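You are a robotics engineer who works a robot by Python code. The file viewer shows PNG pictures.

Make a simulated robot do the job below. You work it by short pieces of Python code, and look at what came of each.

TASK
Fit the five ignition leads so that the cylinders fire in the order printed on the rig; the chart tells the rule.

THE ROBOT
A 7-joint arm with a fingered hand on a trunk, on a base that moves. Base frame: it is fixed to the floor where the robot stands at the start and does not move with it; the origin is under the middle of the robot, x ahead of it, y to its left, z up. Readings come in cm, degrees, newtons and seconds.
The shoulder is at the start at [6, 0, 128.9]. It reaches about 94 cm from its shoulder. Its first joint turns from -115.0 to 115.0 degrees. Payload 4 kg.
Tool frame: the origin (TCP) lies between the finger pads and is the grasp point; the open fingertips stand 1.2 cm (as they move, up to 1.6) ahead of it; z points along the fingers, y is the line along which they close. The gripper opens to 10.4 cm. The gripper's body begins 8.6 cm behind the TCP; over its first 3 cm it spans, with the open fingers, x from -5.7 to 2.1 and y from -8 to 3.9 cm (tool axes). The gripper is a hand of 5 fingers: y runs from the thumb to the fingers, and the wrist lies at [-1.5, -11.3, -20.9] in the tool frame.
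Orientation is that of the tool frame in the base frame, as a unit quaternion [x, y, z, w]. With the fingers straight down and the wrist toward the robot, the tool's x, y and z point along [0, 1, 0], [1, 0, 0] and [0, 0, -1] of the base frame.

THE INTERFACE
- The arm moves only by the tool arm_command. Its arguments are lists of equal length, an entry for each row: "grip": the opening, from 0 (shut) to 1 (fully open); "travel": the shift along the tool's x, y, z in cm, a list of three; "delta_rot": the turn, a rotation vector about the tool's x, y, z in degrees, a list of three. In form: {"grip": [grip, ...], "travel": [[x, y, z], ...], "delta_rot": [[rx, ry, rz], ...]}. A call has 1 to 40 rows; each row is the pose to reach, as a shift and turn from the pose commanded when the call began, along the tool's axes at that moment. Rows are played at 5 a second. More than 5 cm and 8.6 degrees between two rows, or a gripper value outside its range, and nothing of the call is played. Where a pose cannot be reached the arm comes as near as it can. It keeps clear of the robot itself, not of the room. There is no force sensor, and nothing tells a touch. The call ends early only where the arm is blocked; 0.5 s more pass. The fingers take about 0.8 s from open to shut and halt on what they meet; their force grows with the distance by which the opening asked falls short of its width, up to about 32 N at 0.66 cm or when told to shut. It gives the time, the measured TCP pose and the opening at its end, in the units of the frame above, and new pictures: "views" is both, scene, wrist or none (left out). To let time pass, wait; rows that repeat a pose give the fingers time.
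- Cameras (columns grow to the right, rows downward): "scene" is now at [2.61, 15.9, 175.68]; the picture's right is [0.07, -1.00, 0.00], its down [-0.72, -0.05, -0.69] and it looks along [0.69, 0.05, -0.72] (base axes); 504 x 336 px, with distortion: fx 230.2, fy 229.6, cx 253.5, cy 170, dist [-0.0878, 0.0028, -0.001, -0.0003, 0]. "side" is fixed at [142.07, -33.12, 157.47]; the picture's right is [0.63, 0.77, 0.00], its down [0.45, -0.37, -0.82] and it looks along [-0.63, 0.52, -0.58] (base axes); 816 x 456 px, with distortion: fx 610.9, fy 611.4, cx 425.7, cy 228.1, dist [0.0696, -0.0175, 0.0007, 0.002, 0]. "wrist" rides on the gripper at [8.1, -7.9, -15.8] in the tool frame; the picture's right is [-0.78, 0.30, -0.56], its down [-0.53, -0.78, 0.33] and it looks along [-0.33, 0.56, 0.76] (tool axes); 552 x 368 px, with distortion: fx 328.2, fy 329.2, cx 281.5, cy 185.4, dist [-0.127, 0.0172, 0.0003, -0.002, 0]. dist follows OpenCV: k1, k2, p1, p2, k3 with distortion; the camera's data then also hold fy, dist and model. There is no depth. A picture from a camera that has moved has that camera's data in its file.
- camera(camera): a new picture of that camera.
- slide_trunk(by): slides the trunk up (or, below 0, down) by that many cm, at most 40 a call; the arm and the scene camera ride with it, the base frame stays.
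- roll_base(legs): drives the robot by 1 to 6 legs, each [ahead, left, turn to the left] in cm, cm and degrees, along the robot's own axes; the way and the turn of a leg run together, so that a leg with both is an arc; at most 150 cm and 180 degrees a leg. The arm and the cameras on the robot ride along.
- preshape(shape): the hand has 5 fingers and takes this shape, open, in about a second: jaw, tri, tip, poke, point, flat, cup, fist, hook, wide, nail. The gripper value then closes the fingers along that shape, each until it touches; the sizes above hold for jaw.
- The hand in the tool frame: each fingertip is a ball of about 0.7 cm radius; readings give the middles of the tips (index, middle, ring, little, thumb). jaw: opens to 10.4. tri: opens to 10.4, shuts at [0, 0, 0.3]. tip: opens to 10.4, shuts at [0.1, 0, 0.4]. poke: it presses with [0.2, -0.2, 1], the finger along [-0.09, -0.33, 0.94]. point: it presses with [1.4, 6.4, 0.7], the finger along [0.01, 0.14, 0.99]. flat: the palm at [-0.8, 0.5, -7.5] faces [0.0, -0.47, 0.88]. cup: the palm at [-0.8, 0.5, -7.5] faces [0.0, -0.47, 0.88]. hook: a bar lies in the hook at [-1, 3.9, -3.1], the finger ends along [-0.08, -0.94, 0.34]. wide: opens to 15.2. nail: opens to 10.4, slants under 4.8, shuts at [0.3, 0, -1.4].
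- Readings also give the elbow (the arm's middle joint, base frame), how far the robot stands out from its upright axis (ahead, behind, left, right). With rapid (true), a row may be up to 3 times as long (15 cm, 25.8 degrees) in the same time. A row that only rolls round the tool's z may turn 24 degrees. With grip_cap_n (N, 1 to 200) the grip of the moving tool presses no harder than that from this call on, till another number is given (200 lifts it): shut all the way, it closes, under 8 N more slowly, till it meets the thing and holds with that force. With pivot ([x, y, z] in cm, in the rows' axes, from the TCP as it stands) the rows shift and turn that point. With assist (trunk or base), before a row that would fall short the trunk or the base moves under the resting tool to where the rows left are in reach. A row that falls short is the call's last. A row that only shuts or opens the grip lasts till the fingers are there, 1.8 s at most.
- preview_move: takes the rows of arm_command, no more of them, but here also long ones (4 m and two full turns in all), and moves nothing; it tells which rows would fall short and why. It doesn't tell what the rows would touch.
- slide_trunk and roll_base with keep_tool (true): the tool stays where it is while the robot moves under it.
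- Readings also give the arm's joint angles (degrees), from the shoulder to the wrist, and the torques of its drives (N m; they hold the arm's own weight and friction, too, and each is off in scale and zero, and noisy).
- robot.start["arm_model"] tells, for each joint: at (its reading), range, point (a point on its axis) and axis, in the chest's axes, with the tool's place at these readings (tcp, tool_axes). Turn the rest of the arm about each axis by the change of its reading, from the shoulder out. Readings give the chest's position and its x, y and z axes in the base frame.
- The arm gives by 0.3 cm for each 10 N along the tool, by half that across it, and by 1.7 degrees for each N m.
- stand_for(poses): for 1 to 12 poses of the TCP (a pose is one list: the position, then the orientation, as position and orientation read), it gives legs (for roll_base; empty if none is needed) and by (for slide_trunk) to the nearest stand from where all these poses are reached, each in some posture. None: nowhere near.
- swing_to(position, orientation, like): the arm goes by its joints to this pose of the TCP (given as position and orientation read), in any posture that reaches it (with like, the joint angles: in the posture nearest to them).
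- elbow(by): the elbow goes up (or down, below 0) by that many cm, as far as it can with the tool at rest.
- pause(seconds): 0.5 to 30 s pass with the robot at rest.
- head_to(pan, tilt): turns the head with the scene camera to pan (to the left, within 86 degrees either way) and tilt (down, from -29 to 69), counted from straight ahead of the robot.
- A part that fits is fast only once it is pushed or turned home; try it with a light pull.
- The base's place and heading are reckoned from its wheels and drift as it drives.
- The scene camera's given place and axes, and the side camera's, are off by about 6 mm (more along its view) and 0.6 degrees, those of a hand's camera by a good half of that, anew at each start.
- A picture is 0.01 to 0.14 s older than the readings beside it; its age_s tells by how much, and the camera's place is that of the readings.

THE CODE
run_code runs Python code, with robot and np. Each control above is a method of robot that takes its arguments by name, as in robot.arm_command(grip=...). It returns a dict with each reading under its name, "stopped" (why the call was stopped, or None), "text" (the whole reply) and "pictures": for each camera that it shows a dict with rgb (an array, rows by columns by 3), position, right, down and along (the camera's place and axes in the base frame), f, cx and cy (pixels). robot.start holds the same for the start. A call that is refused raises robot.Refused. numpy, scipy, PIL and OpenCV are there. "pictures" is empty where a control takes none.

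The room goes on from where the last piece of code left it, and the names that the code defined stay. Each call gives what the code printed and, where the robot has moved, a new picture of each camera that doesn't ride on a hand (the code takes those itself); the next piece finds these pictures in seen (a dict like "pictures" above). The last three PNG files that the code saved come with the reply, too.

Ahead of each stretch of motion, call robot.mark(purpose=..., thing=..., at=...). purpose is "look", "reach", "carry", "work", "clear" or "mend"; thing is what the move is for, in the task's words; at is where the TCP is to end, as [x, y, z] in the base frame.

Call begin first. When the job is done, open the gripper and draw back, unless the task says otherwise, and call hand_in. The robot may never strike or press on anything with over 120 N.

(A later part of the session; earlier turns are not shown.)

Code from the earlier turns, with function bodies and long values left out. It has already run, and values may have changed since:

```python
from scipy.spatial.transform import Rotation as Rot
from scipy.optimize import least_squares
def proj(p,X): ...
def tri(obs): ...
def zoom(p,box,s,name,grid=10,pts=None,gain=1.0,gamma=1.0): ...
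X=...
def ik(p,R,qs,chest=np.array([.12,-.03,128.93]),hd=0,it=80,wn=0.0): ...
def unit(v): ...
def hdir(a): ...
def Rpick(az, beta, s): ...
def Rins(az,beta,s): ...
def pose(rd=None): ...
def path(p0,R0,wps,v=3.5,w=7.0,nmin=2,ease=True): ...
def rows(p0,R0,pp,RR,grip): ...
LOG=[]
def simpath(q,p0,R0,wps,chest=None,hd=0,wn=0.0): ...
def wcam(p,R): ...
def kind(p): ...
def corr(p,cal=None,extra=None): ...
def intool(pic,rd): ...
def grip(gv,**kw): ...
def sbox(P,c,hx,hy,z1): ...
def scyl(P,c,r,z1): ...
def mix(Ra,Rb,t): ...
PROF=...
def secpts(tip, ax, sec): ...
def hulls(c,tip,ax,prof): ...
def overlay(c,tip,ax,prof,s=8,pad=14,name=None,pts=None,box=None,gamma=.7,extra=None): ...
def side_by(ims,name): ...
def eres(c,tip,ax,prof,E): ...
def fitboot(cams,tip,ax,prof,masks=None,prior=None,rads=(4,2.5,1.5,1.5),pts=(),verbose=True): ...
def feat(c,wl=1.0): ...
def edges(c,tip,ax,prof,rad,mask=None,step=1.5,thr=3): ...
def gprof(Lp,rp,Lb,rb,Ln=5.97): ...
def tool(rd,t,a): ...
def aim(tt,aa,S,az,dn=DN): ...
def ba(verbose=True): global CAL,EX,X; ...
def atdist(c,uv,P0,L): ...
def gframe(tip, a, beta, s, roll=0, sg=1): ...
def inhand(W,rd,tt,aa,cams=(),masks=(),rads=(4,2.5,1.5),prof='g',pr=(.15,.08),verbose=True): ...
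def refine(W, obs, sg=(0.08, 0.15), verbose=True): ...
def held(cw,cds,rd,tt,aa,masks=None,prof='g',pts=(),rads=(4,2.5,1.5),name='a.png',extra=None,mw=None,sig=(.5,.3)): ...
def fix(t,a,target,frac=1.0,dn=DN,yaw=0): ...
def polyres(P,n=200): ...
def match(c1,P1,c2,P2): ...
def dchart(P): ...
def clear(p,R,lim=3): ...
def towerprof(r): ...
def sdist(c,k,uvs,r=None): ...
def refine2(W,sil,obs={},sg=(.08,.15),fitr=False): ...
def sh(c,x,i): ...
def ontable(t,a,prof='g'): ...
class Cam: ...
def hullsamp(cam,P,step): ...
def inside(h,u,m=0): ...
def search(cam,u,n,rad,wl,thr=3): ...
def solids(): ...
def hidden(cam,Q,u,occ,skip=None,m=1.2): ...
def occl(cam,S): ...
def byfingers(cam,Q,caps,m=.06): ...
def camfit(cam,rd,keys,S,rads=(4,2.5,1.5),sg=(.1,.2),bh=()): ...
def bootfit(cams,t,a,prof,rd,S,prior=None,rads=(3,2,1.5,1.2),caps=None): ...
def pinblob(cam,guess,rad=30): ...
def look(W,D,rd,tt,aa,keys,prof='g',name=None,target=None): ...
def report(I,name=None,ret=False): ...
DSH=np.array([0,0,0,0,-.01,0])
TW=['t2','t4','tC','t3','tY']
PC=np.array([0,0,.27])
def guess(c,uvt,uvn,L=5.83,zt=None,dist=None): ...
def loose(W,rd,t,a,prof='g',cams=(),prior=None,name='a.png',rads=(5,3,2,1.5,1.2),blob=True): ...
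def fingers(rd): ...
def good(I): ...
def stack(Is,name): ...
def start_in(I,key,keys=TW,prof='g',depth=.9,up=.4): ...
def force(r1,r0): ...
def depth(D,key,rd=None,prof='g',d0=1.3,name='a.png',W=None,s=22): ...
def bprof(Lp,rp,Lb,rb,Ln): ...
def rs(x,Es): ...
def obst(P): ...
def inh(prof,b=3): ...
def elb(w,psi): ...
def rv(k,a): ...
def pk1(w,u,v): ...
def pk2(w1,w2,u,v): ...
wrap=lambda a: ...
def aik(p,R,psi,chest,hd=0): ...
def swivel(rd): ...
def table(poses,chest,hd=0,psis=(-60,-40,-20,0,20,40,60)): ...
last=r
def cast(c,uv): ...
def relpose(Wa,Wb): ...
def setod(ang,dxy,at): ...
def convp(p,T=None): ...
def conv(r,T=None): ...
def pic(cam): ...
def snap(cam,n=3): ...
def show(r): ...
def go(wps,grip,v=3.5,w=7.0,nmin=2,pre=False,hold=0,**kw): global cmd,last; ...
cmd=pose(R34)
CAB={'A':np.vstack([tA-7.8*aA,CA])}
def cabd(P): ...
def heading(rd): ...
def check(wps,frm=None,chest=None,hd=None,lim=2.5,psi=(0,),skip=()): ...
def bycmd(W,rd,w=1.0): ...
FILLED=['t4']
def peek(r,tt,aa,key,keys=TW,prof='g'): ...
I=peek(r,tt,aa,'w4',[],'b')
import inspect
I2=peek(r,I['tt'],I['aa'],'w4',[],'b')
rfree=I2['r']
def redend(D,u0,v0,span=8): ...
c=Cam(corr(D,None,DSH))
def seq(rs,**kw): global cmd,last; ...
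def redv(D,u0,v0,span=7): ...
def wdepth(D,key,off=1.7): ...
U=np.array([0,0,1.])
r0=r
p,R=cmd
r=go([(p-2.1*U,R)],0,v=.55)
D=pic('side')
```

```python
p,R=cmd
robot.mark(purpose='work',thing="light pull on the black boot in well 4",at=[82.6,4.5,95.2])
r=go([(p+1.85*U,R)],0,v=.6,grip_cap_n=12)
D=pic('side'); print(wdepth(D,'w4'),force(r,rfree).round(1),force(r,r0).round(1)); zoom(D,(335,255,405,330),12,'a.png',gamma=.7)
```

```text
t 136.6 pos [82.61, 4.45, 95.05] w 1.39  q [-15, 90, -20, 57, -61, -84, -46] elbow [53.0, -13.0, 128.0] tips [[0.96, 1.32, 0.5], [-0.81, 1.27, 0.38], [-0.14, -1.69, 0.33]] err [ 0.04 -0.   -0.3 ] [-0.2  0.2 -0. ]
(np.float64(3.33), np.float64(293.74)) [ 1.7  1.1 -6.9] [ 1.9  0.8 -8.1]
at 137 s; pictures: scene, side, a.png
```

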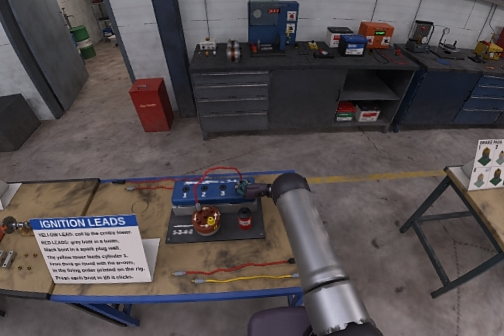

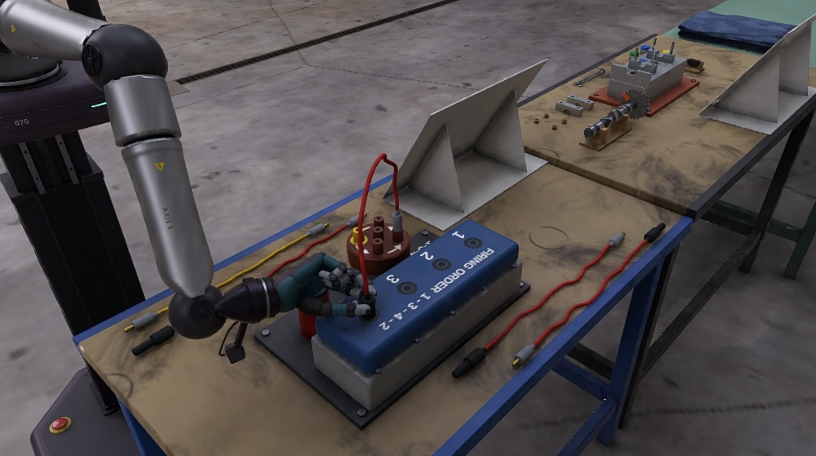

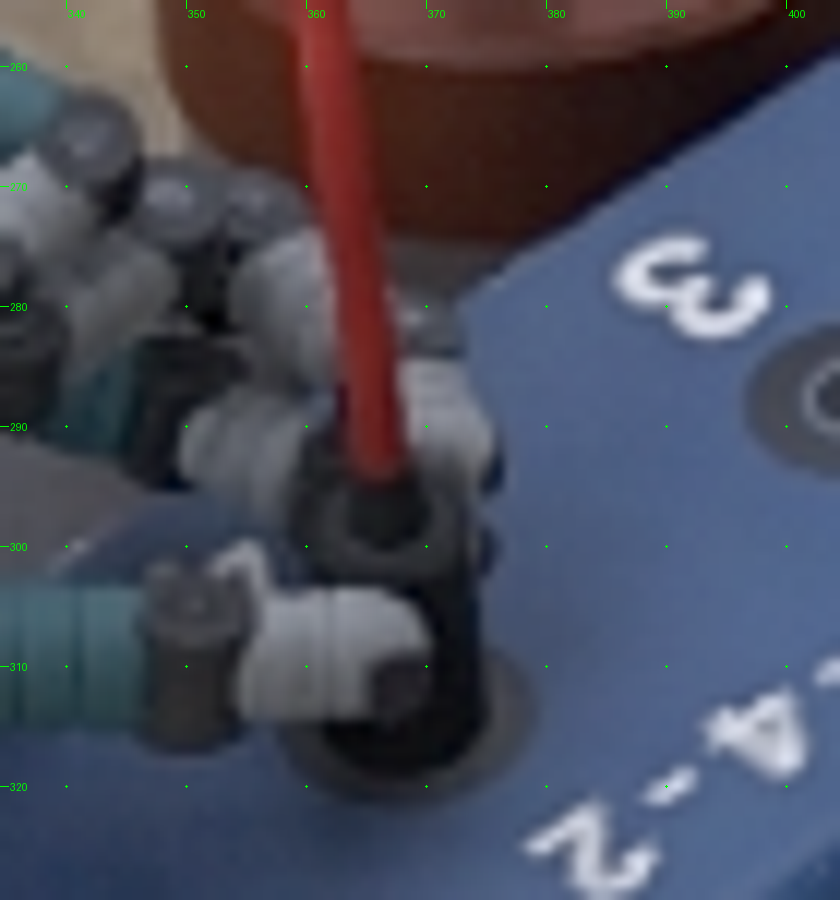

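```python
FILLED.append('w4'); print(FILLED)
D=snap('side'); Sc=snap('scene')
side_by([zoom(D,(330,135,440,330),5,None),zoom(Sc,(165,150,275,245),9,None)],'a.png')
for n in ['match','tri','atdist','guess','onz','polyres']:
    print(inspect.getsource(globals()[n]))
print({k:np.round(v,2).tolist() for k,v in X.items()})
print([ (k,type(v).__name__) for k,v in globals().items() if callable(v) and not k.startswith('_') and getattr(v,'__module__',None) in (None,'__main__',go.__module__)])
```

```text
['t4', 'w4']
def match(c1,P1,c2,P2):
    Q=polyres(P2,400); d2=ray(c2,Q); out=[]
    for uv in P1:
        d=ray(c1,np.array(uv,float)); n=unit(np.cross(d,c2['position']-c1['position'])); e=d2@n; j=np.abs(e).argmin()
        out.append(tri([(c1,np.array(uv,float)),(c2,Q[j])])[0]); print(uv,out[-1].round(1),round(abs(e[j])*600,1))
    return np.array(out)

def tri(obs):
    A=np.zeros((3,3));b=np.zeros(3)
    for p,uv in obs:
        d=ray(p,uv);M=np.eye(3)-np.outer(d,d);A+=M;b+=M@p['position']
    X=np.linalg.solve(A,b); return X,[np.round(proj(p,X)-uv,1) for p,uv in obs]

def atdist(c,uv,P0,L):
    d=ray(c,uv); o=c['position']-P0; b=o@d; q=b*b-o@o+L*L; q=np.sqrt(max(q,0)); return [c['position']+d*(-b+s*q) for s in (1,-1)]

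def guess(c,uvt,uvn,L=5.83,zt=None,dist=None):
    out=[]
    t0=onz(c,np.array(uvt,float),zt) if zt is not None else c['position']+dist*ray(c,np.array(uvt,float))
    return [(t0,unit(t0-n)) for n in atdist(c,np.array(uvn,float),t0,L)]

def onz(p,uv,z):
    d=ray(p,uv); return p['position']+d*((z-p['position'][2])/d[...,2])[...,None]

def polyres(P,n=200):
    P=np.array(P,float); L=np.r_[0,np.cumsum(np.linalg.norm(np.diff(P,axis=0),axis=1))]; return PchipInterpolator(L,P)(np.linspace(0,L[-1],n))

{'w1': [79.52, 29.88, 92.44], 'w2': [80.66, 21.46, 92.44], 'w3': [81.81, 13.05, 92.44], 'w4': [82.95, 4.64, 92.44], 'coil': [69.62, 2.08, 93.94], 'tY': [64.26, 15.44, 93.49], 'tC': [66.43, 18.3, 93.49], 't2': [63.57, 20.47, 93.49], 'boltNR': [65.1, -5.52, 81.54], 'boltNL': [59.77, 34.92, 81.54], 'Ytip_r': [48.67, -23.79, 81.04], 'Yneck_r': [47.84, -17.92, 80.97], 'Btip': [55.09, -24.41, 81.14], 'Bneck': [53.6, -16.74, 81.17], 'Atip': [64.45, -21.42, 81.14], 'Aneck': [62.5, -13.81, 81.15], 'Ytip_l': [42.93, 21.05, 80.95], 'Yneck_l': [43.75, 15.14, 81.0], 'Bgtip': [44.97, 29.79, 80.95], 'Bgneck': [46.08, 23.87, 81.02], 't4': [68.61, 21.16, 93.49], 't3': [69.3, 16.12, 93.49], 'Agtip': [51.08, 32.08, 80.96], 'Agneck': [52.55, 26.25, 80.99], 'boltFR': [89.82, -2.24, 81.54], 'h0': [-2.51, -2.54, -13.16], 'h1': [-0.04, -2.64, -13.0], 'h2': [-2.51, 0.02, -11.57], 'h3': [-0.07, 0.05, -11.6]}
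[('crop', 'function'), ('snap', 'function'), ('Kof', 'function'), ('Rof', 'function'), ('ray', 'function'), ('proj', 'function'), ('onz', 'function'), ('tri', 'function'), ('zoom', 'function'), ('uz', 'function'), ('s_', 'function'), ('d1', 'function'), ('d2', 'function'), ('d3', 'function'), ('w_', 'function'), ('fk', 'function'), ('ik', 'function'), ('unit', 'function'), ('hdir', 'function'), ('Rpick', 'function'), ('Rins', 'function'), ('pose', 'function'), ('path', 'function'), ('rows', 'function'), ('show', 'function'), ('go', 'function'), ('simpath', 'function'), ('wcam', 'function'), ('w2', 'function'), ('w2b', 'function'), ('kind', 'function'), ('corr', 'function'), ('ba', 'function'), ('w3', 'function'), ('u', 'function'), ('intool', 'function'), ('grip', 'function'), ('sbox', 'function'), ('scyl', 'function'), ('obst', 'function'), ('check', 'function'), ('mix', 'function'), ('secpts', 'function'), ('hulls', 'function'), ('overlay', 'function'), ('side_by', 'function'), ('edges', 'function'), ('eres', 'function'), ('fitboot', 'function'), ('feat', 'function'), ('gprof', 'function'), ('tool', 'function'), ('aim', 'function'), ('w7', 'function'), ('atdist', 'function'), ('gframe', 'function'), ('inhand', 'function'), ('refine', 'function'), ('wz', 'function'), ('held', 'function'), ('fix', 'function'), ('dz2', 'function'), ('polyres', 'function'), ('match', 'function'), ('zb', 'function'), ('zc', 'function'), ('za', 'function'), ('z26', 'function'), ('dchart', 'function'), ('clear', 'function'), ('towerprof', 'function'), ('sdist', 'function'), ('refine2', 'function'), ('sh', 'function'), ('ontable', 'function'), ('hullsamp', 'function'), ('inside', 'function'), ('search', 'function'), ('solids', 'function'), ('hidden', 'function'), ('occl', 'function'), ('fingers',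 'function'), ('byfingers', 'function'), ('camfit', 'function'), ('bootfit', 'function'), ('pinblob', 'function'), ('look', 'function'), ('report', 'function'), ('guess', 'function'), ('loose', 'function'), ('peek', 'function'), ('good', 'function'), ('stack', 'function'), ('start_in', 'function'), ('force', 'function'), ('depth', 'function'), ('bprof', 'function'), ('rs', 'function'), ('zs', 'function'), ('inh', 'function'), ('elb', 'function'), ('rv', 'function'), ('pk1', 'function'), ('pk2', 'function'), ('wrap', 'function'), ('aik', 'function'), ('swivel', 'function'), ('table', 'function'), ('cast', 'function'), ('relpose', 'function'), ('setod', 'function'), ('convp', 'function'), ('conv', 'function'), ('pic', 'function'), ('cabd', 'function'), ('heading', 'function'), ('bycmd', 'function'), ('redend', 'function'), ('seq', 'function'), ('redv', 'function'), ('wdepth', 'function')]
at 137 s; pictures: a.png
```

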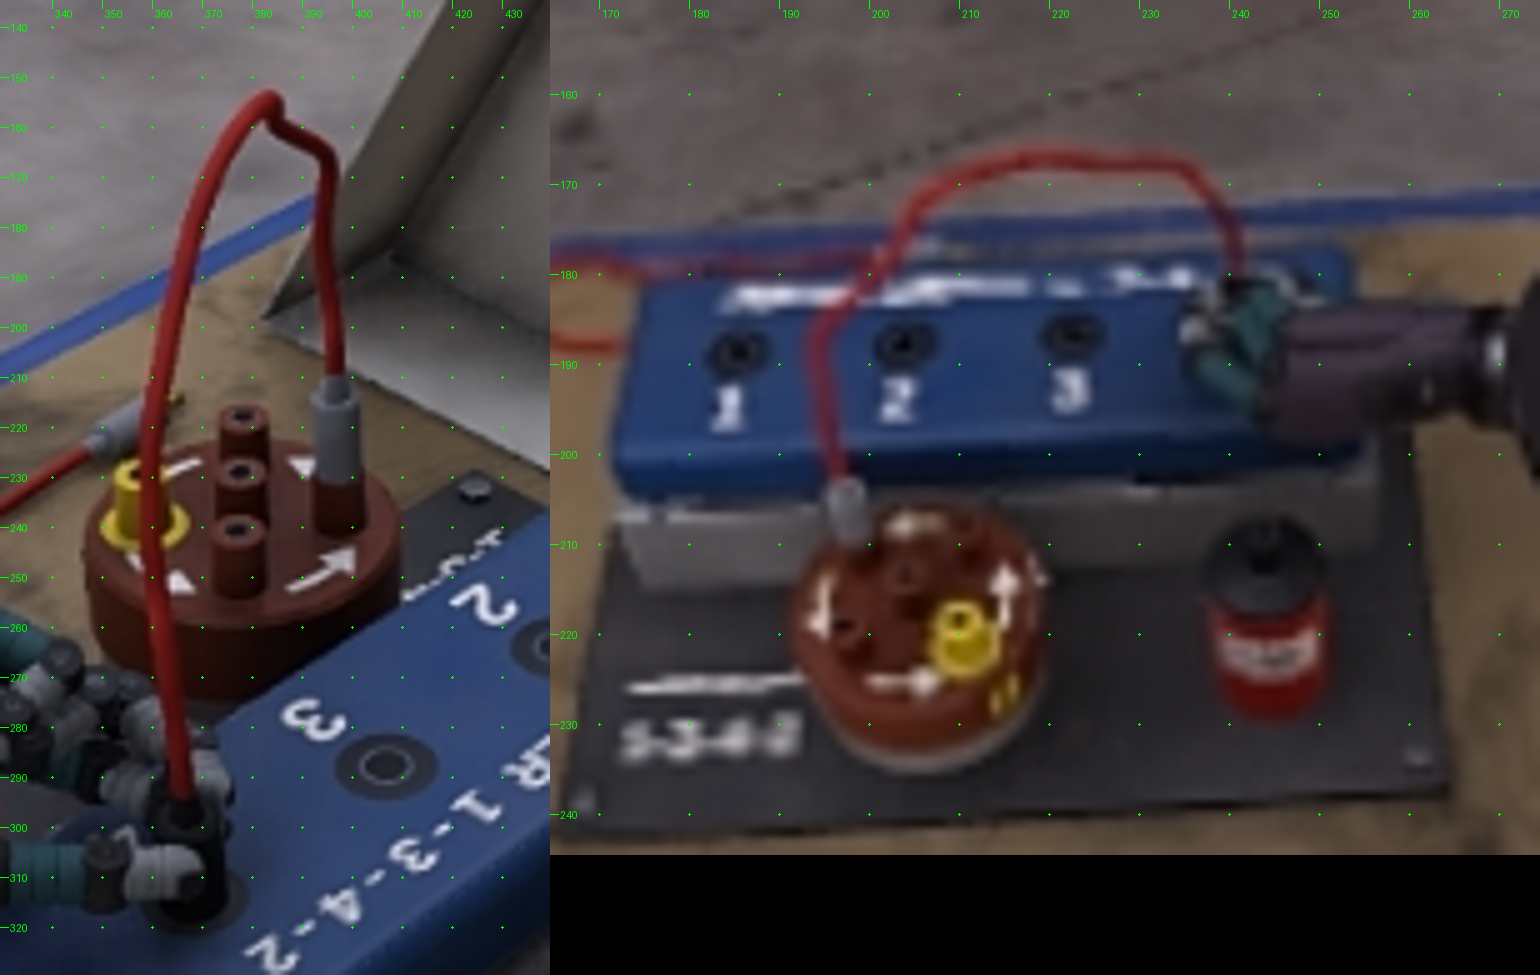

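```python
cD=corr(D,None,DSH); cS=corr(Sc)
def curve3(c1,P1,c2,P2,a,b,n=14,L=None,w=.6):
    # smooth 3D curve from a to b whose projections lie on both polylines
    Q1,Q2=polyres(P1,500),polyres(P2,500)
    r1,r2=polyres(P1,n),polyres(P2,n); x0=np.array([tri([(c1,u),(c2,v)])[0] for u,v in zip(r1,r2)]); x0[0]=a; x0[-1]=b
    def dist(u,Q): 
        j=np.linalg.norm(u[:,None]-Q[None],axis=2).argmin(1).clip(1,len(Q)-2); t=Q[j+1]-Q[j-1]; t/=np.linalg.norm(t,axis=1)[:,None]; return np.cross(t,u-Q[j])
    def f(x):
        C=np.vstack([a,x.reshape(-1,3),b]); l=np.linalg.norm(np.diff(C,axis=0),axis=1)
        return np.r_[dist(proj(c1,C[1:-1]),Q1)/2,dist(proj(c2,C[1:-1]),Q2),(l-(l.mean() if L is None else L/len(l)))*1.5,w*np.diff(C,2,axis=0).ravel()*.5]
    s=least_squares(f,x0[1:-1].ravel()); C=np.vstack([a,s.x.reshape(-1,3),b]); print('len',np.linalg.norm(np.diff(C,axis=0),axis=1).sum().round(1),'res',np.abs(s.fun[:2*n-4]).max().round(2)); return C
PA_D=[(396.5,210),(395,195),(394,180),(395,167),(390,162),(384.5,159),(383.5,154),(378,158),(371,170),(365,190),(360.5,215),(359.5,235),(361,255),(364,275),(366,293)]
PA_S=[(197,202),(195,195),(194.5,187),(198,182.5),(202,178),(206,171.5),(212,168),(220,167),(228,168),(235,168),(239,173),(241,180),(241,183)]
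CAB['A']=curve3(cD,PA_D,cS,PA_S,X['t4']+[0,0,4.3],X['w4']+[0,0,4.3],n=16); print(CAB['A'].round(1))
```

```text
len 42.2 res 0.08
[[ 68.6  21.2  97.8]
 [ 68.7  20.9 100.6]
 [ 68.8  20.7 103.4]
 [ 69.4  20.4 106.1]
 [ 69.8  19.1 108.6]
 [ 70.4  17.3 110.7]
 [ 72.4  16.  112.1]
 [ 74.1  13.9 112.8]
 [ 75.5  11.6 112.2]
 [ 76.8   9.6 110.6]
 [ 78.3   7.8 109. ]
 [ 79.9   6.2 107.4]
 [ 81.    5.3 104.9]
 [ 81.8   4.9 102.3]
 [ 82.5   4.6  99.5]
 [ 83.    4.6  96.7]]
at 137 s; pictures: none, as the robot has not moved
```

```python
for r_ in LOG[-32:]:
    if 'cmd' in r_:
        p_,R_=r_['cmd']; print(r_['t'],p_.round(1),'x',R_[:,0].round(2),'z',R_[:,2].round(2),'w',r_['gripper_width'],np.round(r_['joint angles']).astype(int).tolist())
def inh2(b,s): 
    aa=np.array([np.cos(np.radians(b)),0,np.sin(np.radians(b))]); return PC+s*aa,aa
for b in (3,8):
  tt,aa=inh2(b,3.0)
  for h in (-30,-20,-10,0,10,20,30,45):
    P_=aim(tt,aa,X['t3']-[0,0,1.55],h); print(b,h,clear(*P_,lim=1.2))
```

```text
47.4 [67.8 21.2 97.5] x [-0.65  0.01 -0.76] z [ 0.72 -0.29 -0.62] w 0.7 [-44, 70, -34, 89, -27, -34, -21]
60.3 [53. 27. 89.] x [-0.17  0.98  0.09] z [-0.02  0.09 -1.  ] w 4.05 [-35, 66, -5, 97, 17, -20, 8]
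62.9 [61.8 34.5 85.9] x [0.28 0.92 0.27] z [-0.29  0.35 -0.89] w 3.17 [-36, 82, -14, 58, 30, 22, 29]
64.3 [60.9 35.7 83.2] x [0.29 0.92 0.25] z [-0.29  0.34 -0.9 ] w 2.73 [-38, 86, -16, 54, 30, 22, 32]
65.6 [60.9 35.7 83.2] x [0.29 0.92 0.25] z [-0.29  0.34 -0.9 ] w 1.18 [-38, 86, -15, 54, 30, 22, 32]
71.6 [68.4 21.2 98.5] x [-0.04  0.03 -1.  ] z [ 0.85 -0.53 -0.05] w 0.89 [-72, 105, -58, 83, 61, -38, -54]
76.0 [68.4 21.3 97.3] x [ 0.03  0.09 -1.  ] z [ 0.85 -0.53 -0.02] w 0.68 [-67, 103, -50, 79, 63, -49, -60]
81.4 [68.  21.  96.9] x [-0.01  0.05 -1.  ] z [ 0.85 -0.53 -0.03] w 0.01 [-67, 102, -50, 80, 61, -47, -60]
86.4 [53.  25.5 82.2] x [-0.14  0.99  0.05] z [-0.01  0.05 -1.  ] w 0.01 [-30, 76, 0, 91, 27, -26, -5]
87.7 [53.  25.8 81.7] x [-0.14  0.99  0.05] z [-0.01  0.05 -1.  ] w 4.39 [-31, 77, 0, 90, 27, -26, -5]
90.4 [52.  27.1 81.8] x [-0.5   0.8  -0.33] z [ 0.17 -0.28 -0.94] w 3.17 [-49, 79, -14, 89, 31, -24, -21]
92.3 [50.6 28.8 82.4] x [-0.69  0.49 -0.54] z [ 0.44 -0.31 -0.84] w 3.53 [-55, 81, -17, 94, 20, -35, -28]
93.4 [50.5 29.1 82.3] x [-0.69  0.49 -0.54] z [ 0.44 -0.31 -0.84] w 2.75 [-56, 82, -17, 93, 20, -35, -28]
94.7 [50.5 29.1 82.3] x [-0.69  0.49 -0.54] z [ 0.44 -0.31 -0.84] w 1.28 [-56, 82, -17, 93, 20, -35, -28]
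97.8 [68.3 21.2 98. ] x [-0.04  0.01 -1.  ] z [ 0.99 -0.14 -0.04] w 1.11 [-52, 95, -43, 87, 20, -74, -48]
99.2 [68.3 21.2 96.8] x [-0.05 -0.03 -1.  ] z [ 0.99 -0.14 -0.04] w 1.12 [-52, 96, -43, 86, 20, -73, -49]
101.0 [68.3 21.3 95.6] x [-0.05 -0.03 -1.  ] z [ 0.99 -0.14 -0.04] w 1.1 [-52, 98, -42, 84, 20, -73, -50]
102.7 [68.3 21.3 94.4] x [-0.05 -0.03 -1.  ] z [ 0.99 -0.14 -0.04] w 1.06 [-51, 99, -42, 83, 21, -73, -51]
104.5 [68.3 21.3 93.6] x [-0.05 -0.03 -1.  ] z [ 0.99 -0.14 -0.04] w 1.18 [-51, 100, -42, 82, 22, -73, -51]
106.0 [68.3 21.3 95.3] x [-0.05 -0.03 -1.  ] z [ 0.99 -0.14 -0.04] w 1.22 [-52, 98, -42, 84, 20, -72, -50]
107.5 [68.3 21.3 95.3] x [-0.05 -0.03 -1.  ] z [ 0.99 -0.14 -0.04] w 3.33 [-52, 98, -42, 84, 20, -73, -50]
109.2 [59.4 22.5 97.8] x [-0.05 -0.03 -1.  ] z [ 0.99 -0.14 -0.04] w 3.33 [-62, 92, -38, 102, 25, -80, -50]
118.6 [53.  -5.5 87.9] x [-0.4  -0.39 -0.83] z [ 0.7   0.46 -0.55] w 3.87 [-39, 92, -35, 115, -47, -103, -65]
120.1 [56.4 -3.2 85.1] x [-0.4  -0.39 -0.83] z [ 0.7   0.46 -0.55] w 3.24 [-38, 92, -32, 107, -46, -96, -62]
121.4 [56.4 -3.2 85.1] x [-0.4  -0.39 -0.83] z [ 0.7   0.46 -0.55] w 1.96 [-38, 92, -32, 107, -46, -96, -62]
125.2 [ 82.7   4.5 100.2] x [-0.11 -0.09 -0.99] z [ 0.76  0.64 -0.14] w 1.82 [-16, 84, -20, 62, -62, -86, -46]
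126.5 [82.6  4.5 98.3] x [-0.13 -0.11 -0.99] z [ 0.76  0.63 -0.17] w 1.82 [-16, 86, -20, 60, -62, -85, -45]
128.5 [82.6  4.5 95.8] x [-0.13 -0.11 -0.99] z [ 0.76  0.63 -0.17] w 1.85 [-15, 90, -20, 57, -61, -84, -46]
130.3 [82.6  4.5 93.6] x [-0.13 -0.11 -0.99] z [ 0.76  0.63 -0.17] w 1.73 [-14, 93, -20, 54, -61, -84, -46]
133.3 [82.6  4.5 95.6] x [-0.13 -0.11 -0.99] z [ 0.76  0.63 -0.17] w 1.63 [-15, 90, -20, 57, -61, -84, -46]
135.0 [82.6  4.5 93.5] x [-0.13 -0.11 -0.99] z [ 0.76  0.63 -0.17] w 1.38 [-14, 93, -20, 54, -61, -84, -46]
136.6 [82.6  4.5 95.4] x [-0.13 -0.11 -0.99] z [ 0.76  0.63 -0.17] w 1.39 [-15, 90, -20, 57, -61, -84, -46]
3 -30 {'tY': (0.3, 'tmid'), 't2': (0.4, 'imcp'), 't3': (0.2, 'itip'), 't4': (-1.4, 'mpip'), 'tC': (1.2, 'ipip')}
3 -20 {'tY': (0.3, 'tmid'), 't2': (-0.1, 'imcp'), 't3': (0.2, 'itip'), 't4': (-0.5, 'mdip'), 'tC': (0.6, 'ipip')}
3 -10 {'tY': (0.4, 'tmid'), 't2': (0.2, 'imcp'), 't3': (0.2, 'itip'), 't4': (0.1, 'mdip'), 'tC': (0.2, 'ipip')}
3 0 {'tY': (0.8, 'tmid'), 't2': (0.3, 'ipip'), 't3': (0.2, 'itip'), 't4': (0.6, 'mdip2'), 'tC': (-0.1, 'idip')}
3 10 {'t2': (0.4, 'ipip'), 't3': (0.2, 'itip'), 't4': (1.0, 'mdip2'), 'tC': (-0.2, 'idip')}
3 20 {'tY': (0.8, 'ipip'), 't2': (0.9, 'ipip'), 't3': (0.2, 'itip'), 'tC': (-0.2, 'idip')}
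3 30 {'tY': (0.0, 'ipip'), 't3': (0.2, 'itip'), 'tC': (-0.2, 'idip')}
3 45 {'tY': (-0.3, 'ipip'), 't3': (0.2, 'itip'), 'tC': (-0.1, 'idip')}
8 -30 {'tY': (0.7, 'tmid'), 't2': (0.9, 'imcp'), 't3': (0.2, 'itip'), 't4': (-1.5, 'mpip')}
8 -20 {'tY': (0.7, 'tmid'), 't2': (0.5, 'imcp'), 't3': (0.2, 'itip'), 't4': (-0.6, 'mpip'), 'tC': (0.8, 'idip')}
8 -10 {'tY': (0.8, 'tmid'), 't2': (0.7, 'imcp'), 't3': (0.2, 'itip'), 't4': (0.0, 'mdip'), 'tC': (0.3, 'idip')}
8 0 {'tY': (1.1, 'tmid'), 't2': (0.5, 'ipip'), 't3': (0.2, 'itip'), 't4': (0.5, 'mdip2'), 'tC': (0.0, 'idip')}
8 10 {'t2': (0.6, 'ipip'), 't3': (0.2, 'itip'), 't4': (0.9, 'mdip2'), 'tC': (-0.1, 'idip')}
8 20 {'tY': (0.9, 'ipip'), 't2': (1.0, 'ipip'), 't3': (0.2, 'itip'), 'tC': (-0.1, 'idip')}
8 30 {'tY': (0.3, 'ipip'), 't3': (0.2, 'itip'), 'tC': (-0.1, 'idip')}
8 45 {'tY': (0.0, 'ipip'), 't3': (0.2, 'itip'), 'tC': (0.1, 'idip')}
at 137 s; pictures: none, as the robot has not moved
```

```python
p,R=cmd
aB=unit(X['Bgtip']-X['Bgneck']); aB[2]=0; aB=unit(aB); tB=np.r_[X['Bgtip'][:2],81.07]
Gp,GR=gframe(tB,aB,7,3.6); print(Gp.round(2),GR.round(2))
wps=[(p-.3*U-4*R[:,2]+.3*U,R),(p-9*R[:,2]+4*U,mix(R,GR,.08)),(np.array([60,6,103.]),mix(R,GR,.5)),(np.array([48,22,95.]),mix(R,GR,.92)),(Gp+6*U,GR)]
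check(wps,psi=(0,)); go(wps,.36,pre=True)
print(clear(Gp,GR))
W=pic('wrist'); print(proj(corr(D,None,DSH),np.array([tB,tB-5.83*aB])).round(1))
side_by([overlay(corr(D,None,DSH),tB,aB,PROF['g'],s=12,pad=25)],'a.png')
```

```text
[45.64 26.22 81.34] [[-0.18  0.98 -0.02]
 [ 0.98  0.18  0.12]
 [ 0.12  0.   -0.99]]
25 rows, margin 24 {'block': (1.4, 'itip', 0), 'coilT': (2.4, 'imcp', 1), 'w4': (0.2, 'ttip', 0), 'cabA': (1.0, 'mtip', 0)}
25 rows: every row is in reach
fingertips at the last pose, as now bent (base frame): [[46.8, 27.1, 86.9], [47.1, 25.5, 86.8], [45.9, 22.6, 93.6], [46.0, 21.4, 93.8], [44.1, 25.6, 87.0]]
{'table': (-0.1, 'mtip')}
[[365.8 213.1]
 [347.1 224.3]]
at 137 s; pictures: scene, side, a.png
```

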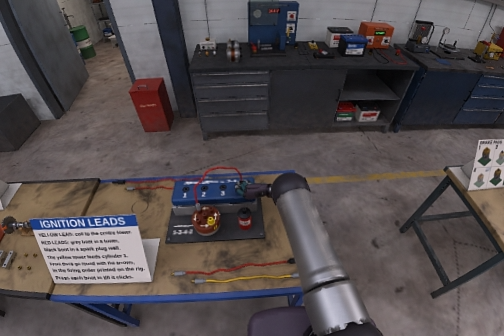

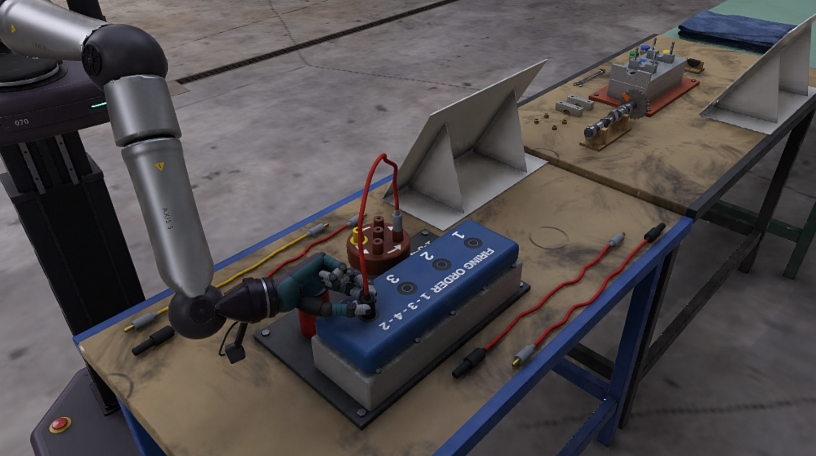

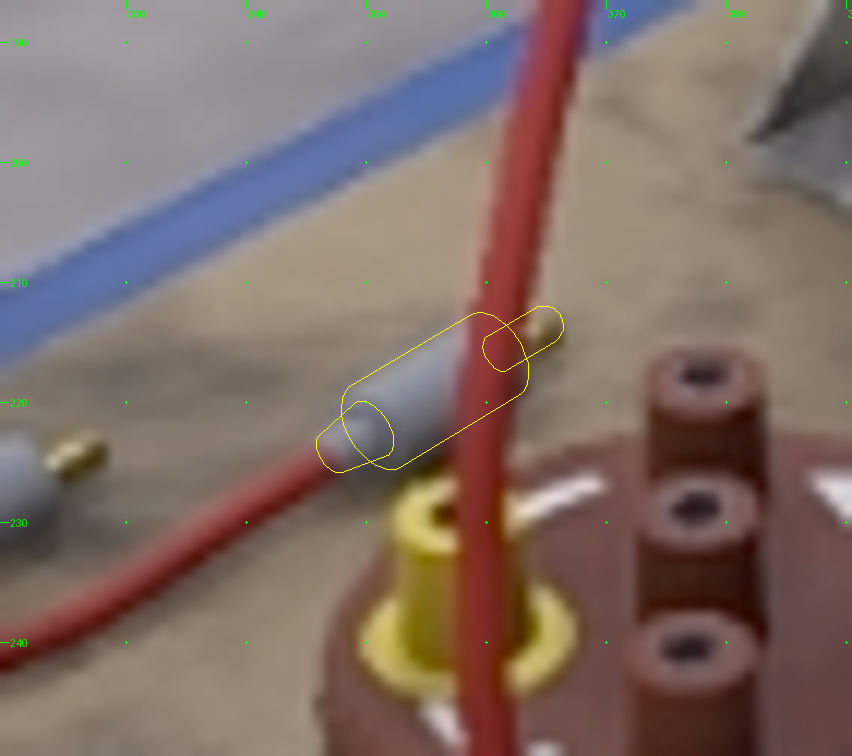

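```python
def release(back=8,up=3,g=.36,relax=.3,Rto=None,thing=''):
    p,R=cmd; h=unit(np.r_[R[:2,2],0]); p1=p-relax*U; pe=p1-back*h+up*U
    robot.mark(purpose='clear',thing=thing,at=pe.round(1).tolist())
    rs=[(p1,R,0),(p1,R,g)]; pp,RR=path(p1,R,[(p1-2.5*h+.4*U,R),(pe,R if Rto is None else Rto)],v=2.5,ease=False)
    rs+=[(p1-.5*h+.05*U,R,g)]+[(a,b,g) for a,b in zip(pp,RR)]
    return seq(rs)
release(back=9,up=4.5,Rto=mix(R,GR,.08),thing="first red lead's black boot, seated in well 4")
robot.mark(purpose='reach',thing="second red lead's grey boot",at=Gp.round(1).tolist())
r=go(wps[2:-1]+[(Gp+5*U,GR)],.36,views='wrist')
W=bycmd(r['pictures']['wrist'],r,.5); D=pic('side')
tB,aB=loose(W,r,tB,aB,'g',cams=[D],prior=lambda t,a:ontable(t,a,'g')+[a[2]/.04])
```

```text
t 139.6 pos [75.61, -1.48, 99.48] w 3.84  q [-14, 77, -20, 86, -60, -91, -51] elbow [52.0, -13.0, 136.0] tips [[0.83, 2.52, 0.39], [-0.87, 2.54, 0.35], [-0.01, -2.71, 0.28]] err [-0.07 -0.15 -0.07] [ 0.  -0.  -0.2]
t 144.6 pos [45.7, 26.27, 86.38] w 3.84  q [-46, 76, 30, 91, 62, -50, -32] elbow [43.0, 3.0, 137.0] tips [[0.83, 2.52, 0.39], [-0.87, 2.54, 0.35], [-0.01, -2.71, 0.28]] err [0.06 0.05 0.04] [0.2 0.1 0.3]
boot [45.09 29.75 81.08] [-0.179  0.984 -0.021] [(100, 0.98), (34, 0.74)] table 0.04 | in tool [2.84 0.06 5.7 ] [0.989 0.009 0.147] at x=0 [0.   0.04 5.28] s 2.87
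at 145 s; pictures: scene, side, a.png
```

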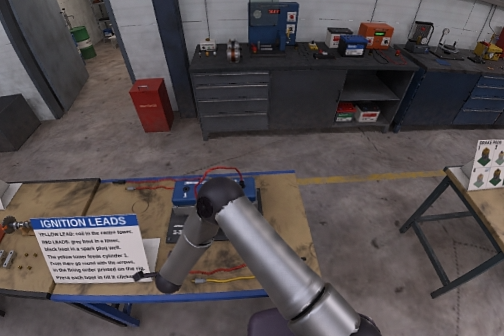

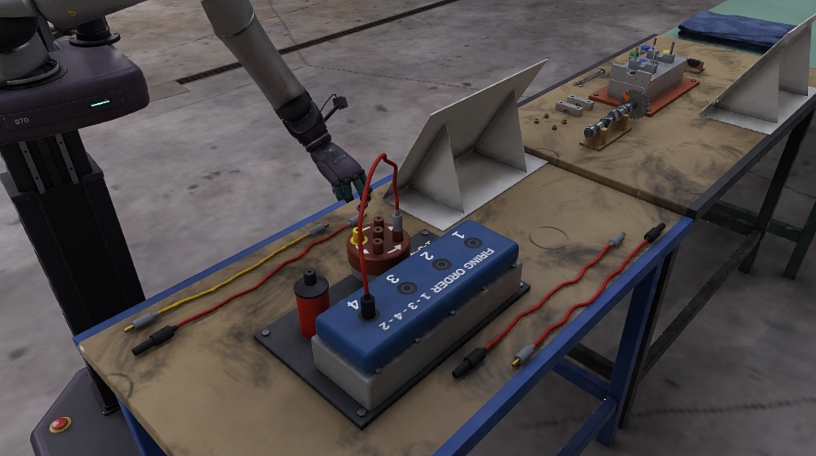

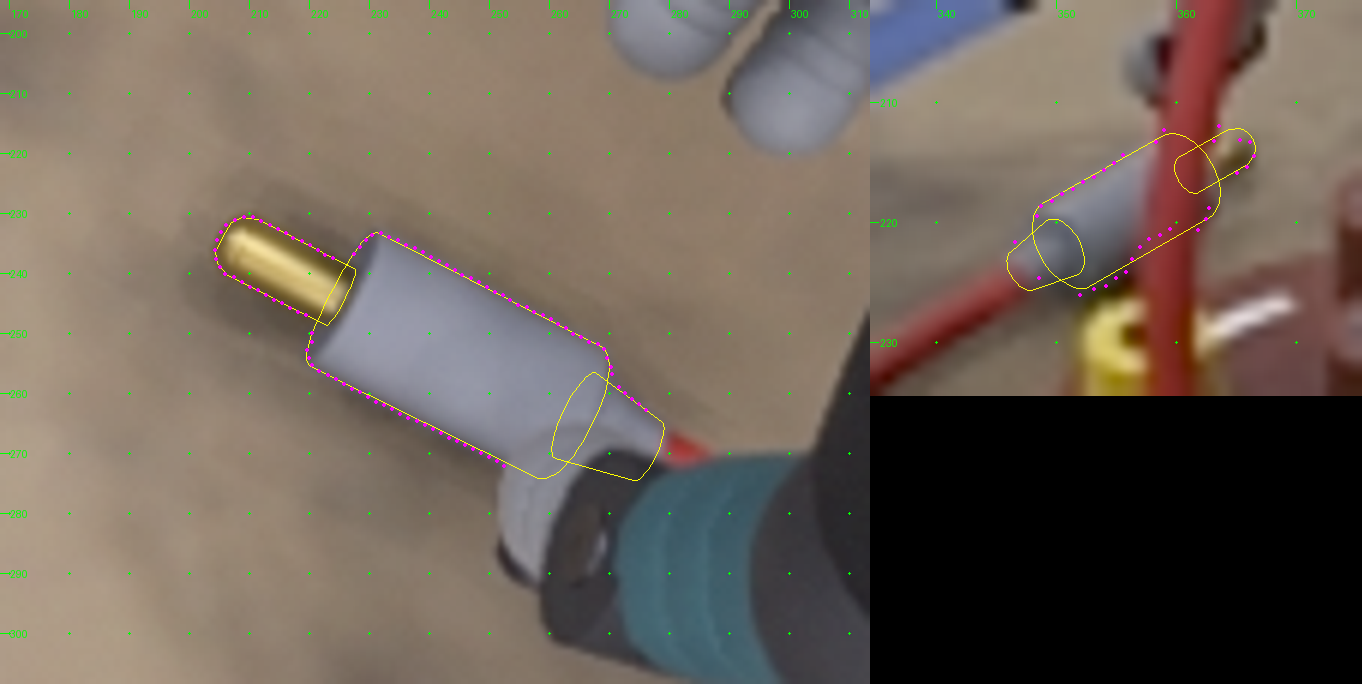

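```python
Gp,GR=gframe(tB,aB,5,3.55); tt,aa=inh2(5,3.55); Hp,HR=aim(tt,aa,X['t3']+2.0*U,5)
cw=[(Gp+[.5,-.2,4],mix(GR,HR,.03)),(np.array([52,22.5,95.]),mix(GR,HR,.45)),(np.array([62,17.5,101.5]),mix(GR,HR,.92)),(Hp+[-1.5,0,1],HR),(Hp,HR)]
check(cw,frm=(Gp,GR)); print(Gp.round(2),clear(Gp,GR))
r=go([(Gp,GR)],[.36,.33,.29,.28],v=1.6,views='wrist')
W=bycmd(r['pictures']['wrist'],r,.5)
t_,a_=loose(W,r,tB,aB,'g',prior=lambda t,a:ontable(t,a,'g')+[a[2]/.04])
```

```text
21 rows, margin 35 {'table': (1.3, 'mtip', 0), 't4': (0.7, 'mdip2', 20), 'cabA': (1.1, 'mdip2', 20)}
[45.73 26.24 81.42] {'table': (0.0, 'mtip')}
t 146.2 pos [45.62, 26.08, 81.37] w 3.12  q [-49, 83, 28, 83, 63, -50, -35] elbow [42.0, 5.0, 132.0] tips [[0.84, 2.2, 0.37], [-0.86, 2.14, 0.41], [0.02, -2.36, 0.34]] err [-0.11 -0.16 -0.05] [ 0.2 -0.2  0.2]
boot [45.05 29.91 81.17] [-0.173  0.985 -0.026] [(136, 0.99)] table 0.14 | in tool [3.85 0.14 0.47] [0.995 0.009 0.096] at x=0 [0.  0.1 0.1] s 3.87
at 146 s; pictures: scene, side, a.png
```

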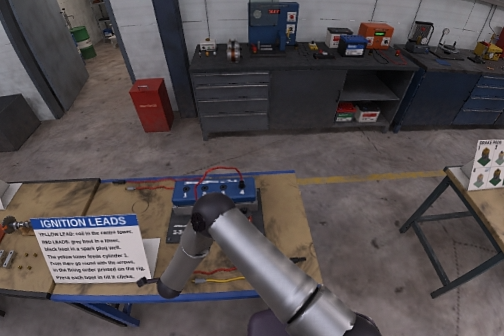

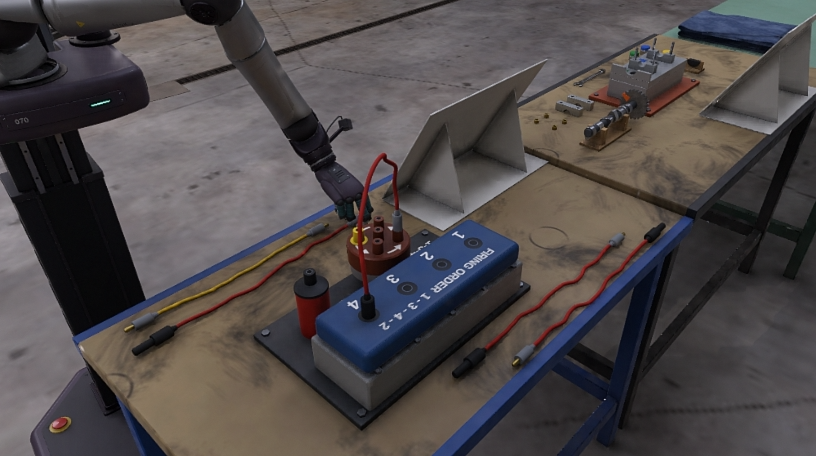

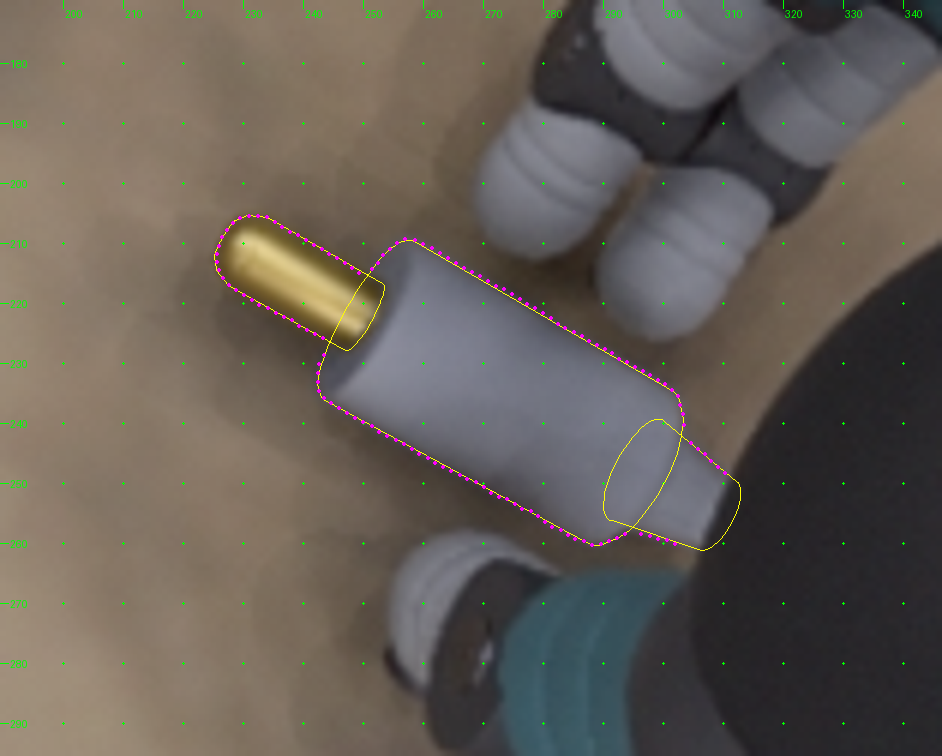

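```python
r=grip(0,grip_cap_n=10,views='wrist'); W=bycmd(r['pictures']['wrist'],r,.5)
t_,a_=loose(W,r,tB,aB,'g',prior=lambda t,a:[ontable(t,a,'g')[0]*.3,a[2]/.1])
```

```text
t 147.6 pos [45.59, 26.06, 81.36] w 1.26  q [-49, 83, 28, 83, 63, -50, -35] elbow [42.0, 5.0, 132.0] tips [[0.85, 1.29, 0.47], [-0.79, 1.28, 0.44], [0.06, -1.48, 0.32]] err [-0.14 -0.18 -0.06] [ 0.2 -0.2  0.2]
boot [44.94 29.91 81.21] [-0.172  0.985 -0.021] [(102, 0.89)] table 0.17 | in tool [3.89 0.06 0.42] [0.996 0.011 0.09 ] at x=0 [0.   0.02 0.07] s 3.91
at 148 s; pictures: scene, side, a.png
```

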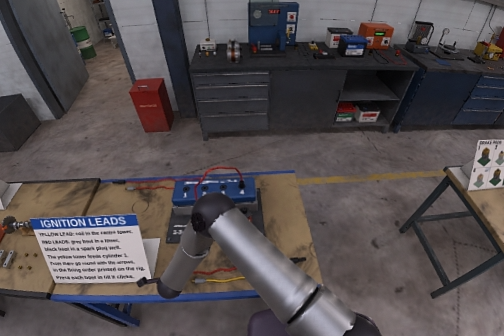

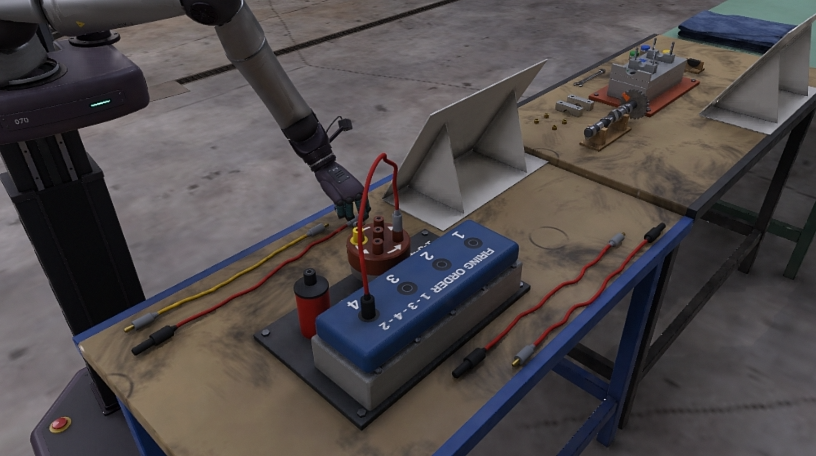

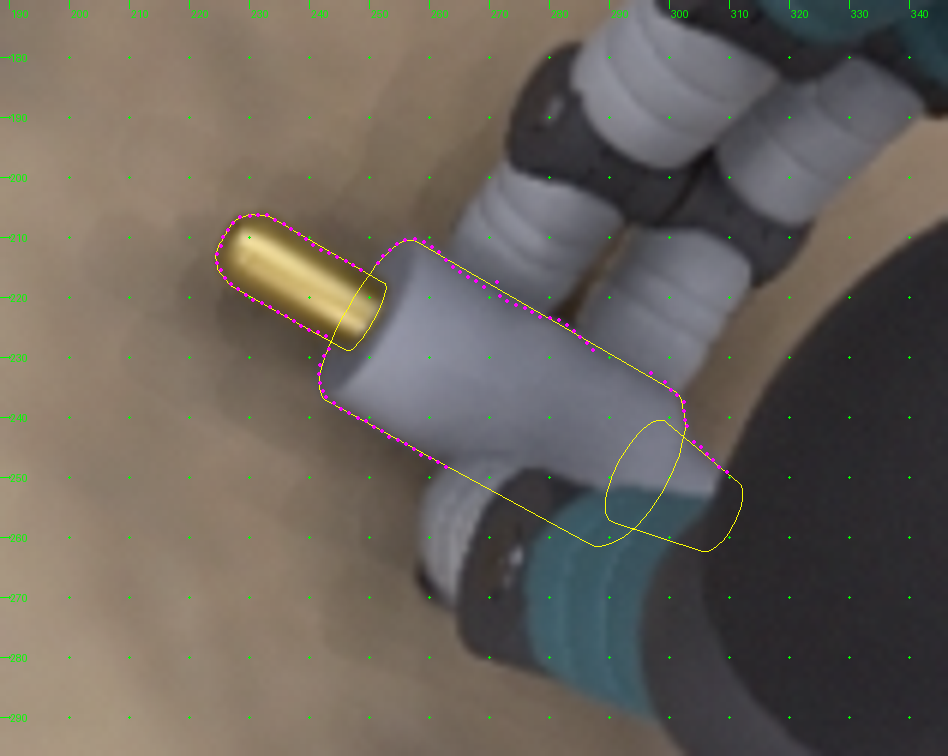

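```python
tt,aa=inh2(5,3.72); Hp,HR=aim(tt,aa,X['t3']+1.8*U,7)
cw=[(Gp+[.5,-.2,4],mix(GR,HR,.03)),(np.array([52,22.5,95.]),mix(GR,HR,.45)),(np.array([62,17,101.5]),mix(GR,HR,.92)),(Hp+[-1.5,-.2,1],HR),(Hp,HR)]
robot.mark(purpose='carry',thing="second red lead's grey boot into the tower after the yellow one (cylinder 3)",at=(Hp-2.7*U).round(1).tolist())
r=go(cw,0,v=3,w=6.5,views='wrist'); I=peek(r,tt,aa,'t3',TW,'g'); report(I,'a.png'); print(good(I))
```

```text
t 152.8 pos [69.0, 16.07, 98.95] w 0.68  q [-55, 78, -19, 97, 5, -78, -69] elbow [39.0, 6.0, 135.0] tips [[0.93, 1.25, 0.42], [-0.98, 0.57, 0.2], [0.06, -1.2, 0.21]] err [-0.03 -0.02 -0.08] [ 0.2  0.1 -0.2]
t 152.8 tip [ 0.01 -0.08  1.66] ax [ 0.119 -0.024 -0.993] | wrist only [ 0.13 -0.01  1.53] [ 0.16  0.01 -0.99] q [(36, 0.64), (22, 0.64)] 
   in tool [ 3.78 -0.15  0.67] pitch 11.8 yaw -2.4 s 3.77 off [ 0.08  0.15 -0.35] cam (array([ 0.  , -0.01, -0.01, -0.17, -0.11, -0.21]), 156, np.float64(0.28)) dt 0.36
False
at 153 s; pictures: scene, side, a.png
```

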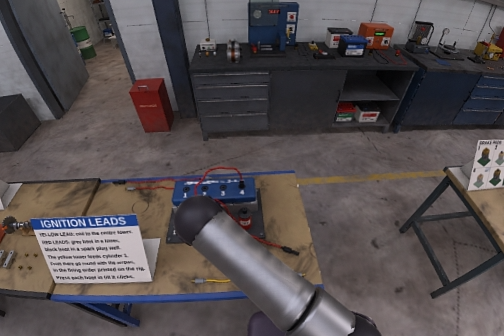

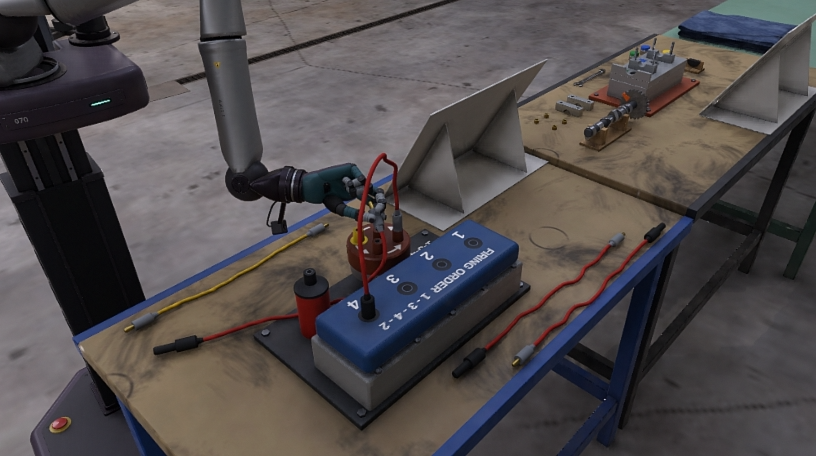

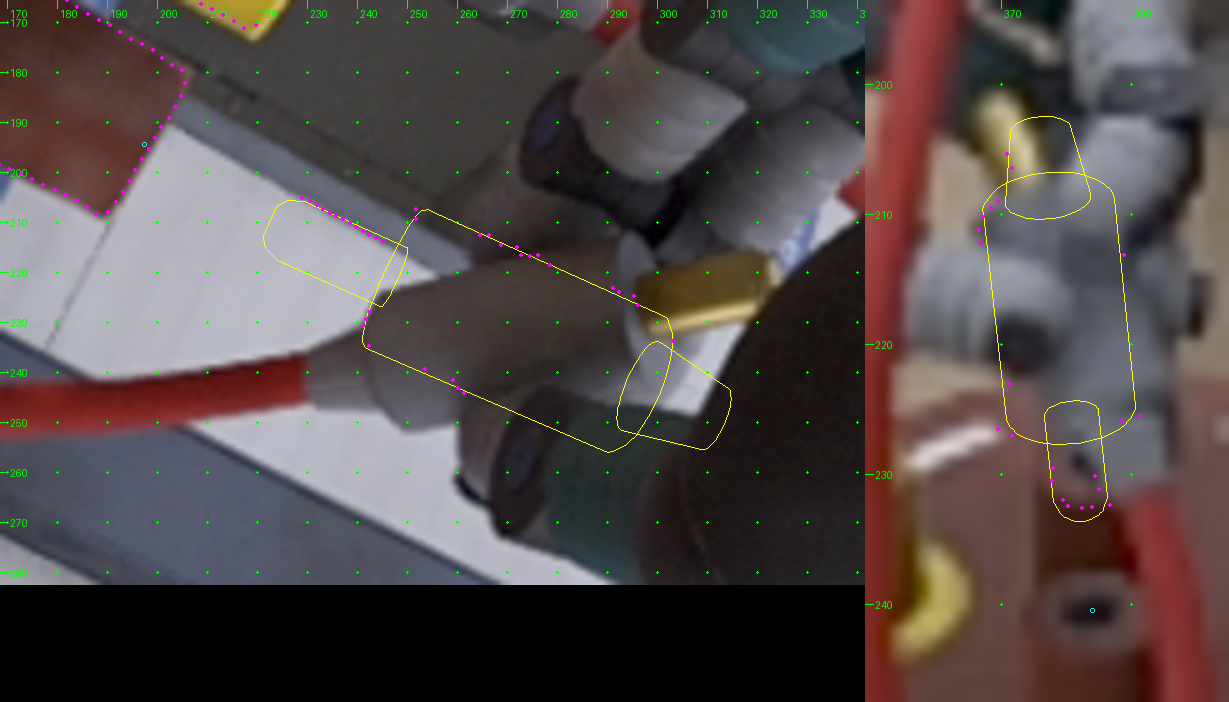

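```python
W=snap('wrist',2); D=snap('side'); Sc=snap('scene'); r=last
cW=corr(W); cD=corr(D,None,DSH); cS=corr(Sc)
t0,e=tri([(cW,np.array([322.,221])),(cD,np.array([369,201.]))]); n0,e2=tri([(cW,np.array([230.,241.5])),(cD,np.array([381,231.]))]); print(t0,e,n0,e2,np.linalg.norm(t0-n0))
t_,a_=loose(W,r,t0,unit(t0-n0),'g',cams=[D],blob=False,rads=(3,2,1.5))
side_by([zoom(D,(140,180,420,370),3.5,None),zoom(Sc,(170,160,320,300),5,None)],'b.png'); zoom(W,(0,0,552,368),2,'c.png',grid=20)
```

```text
[ 66.58017158  16.7568957  100.10963465] [array([1.6, 0.1]), array([0.2, 0.5])] [71.42793816 15.62272148 96.81534723] [array([ 1.6, -0.2]), array([-0. ,  0.6])] 5.969884547870535
boot [ 66.66  16.55 100.26] [-0.788  0.142  0.599] [(99, 0.88), (35, 0.74)] table 16.54 | in tool [-1.1   0.76 -2.37] [-0.528  0.236 -0.816] at x=0 [ 0.    0.26 -0.66] s 2.09
at 157 s; pictures: a.png, b.png, c.png
```

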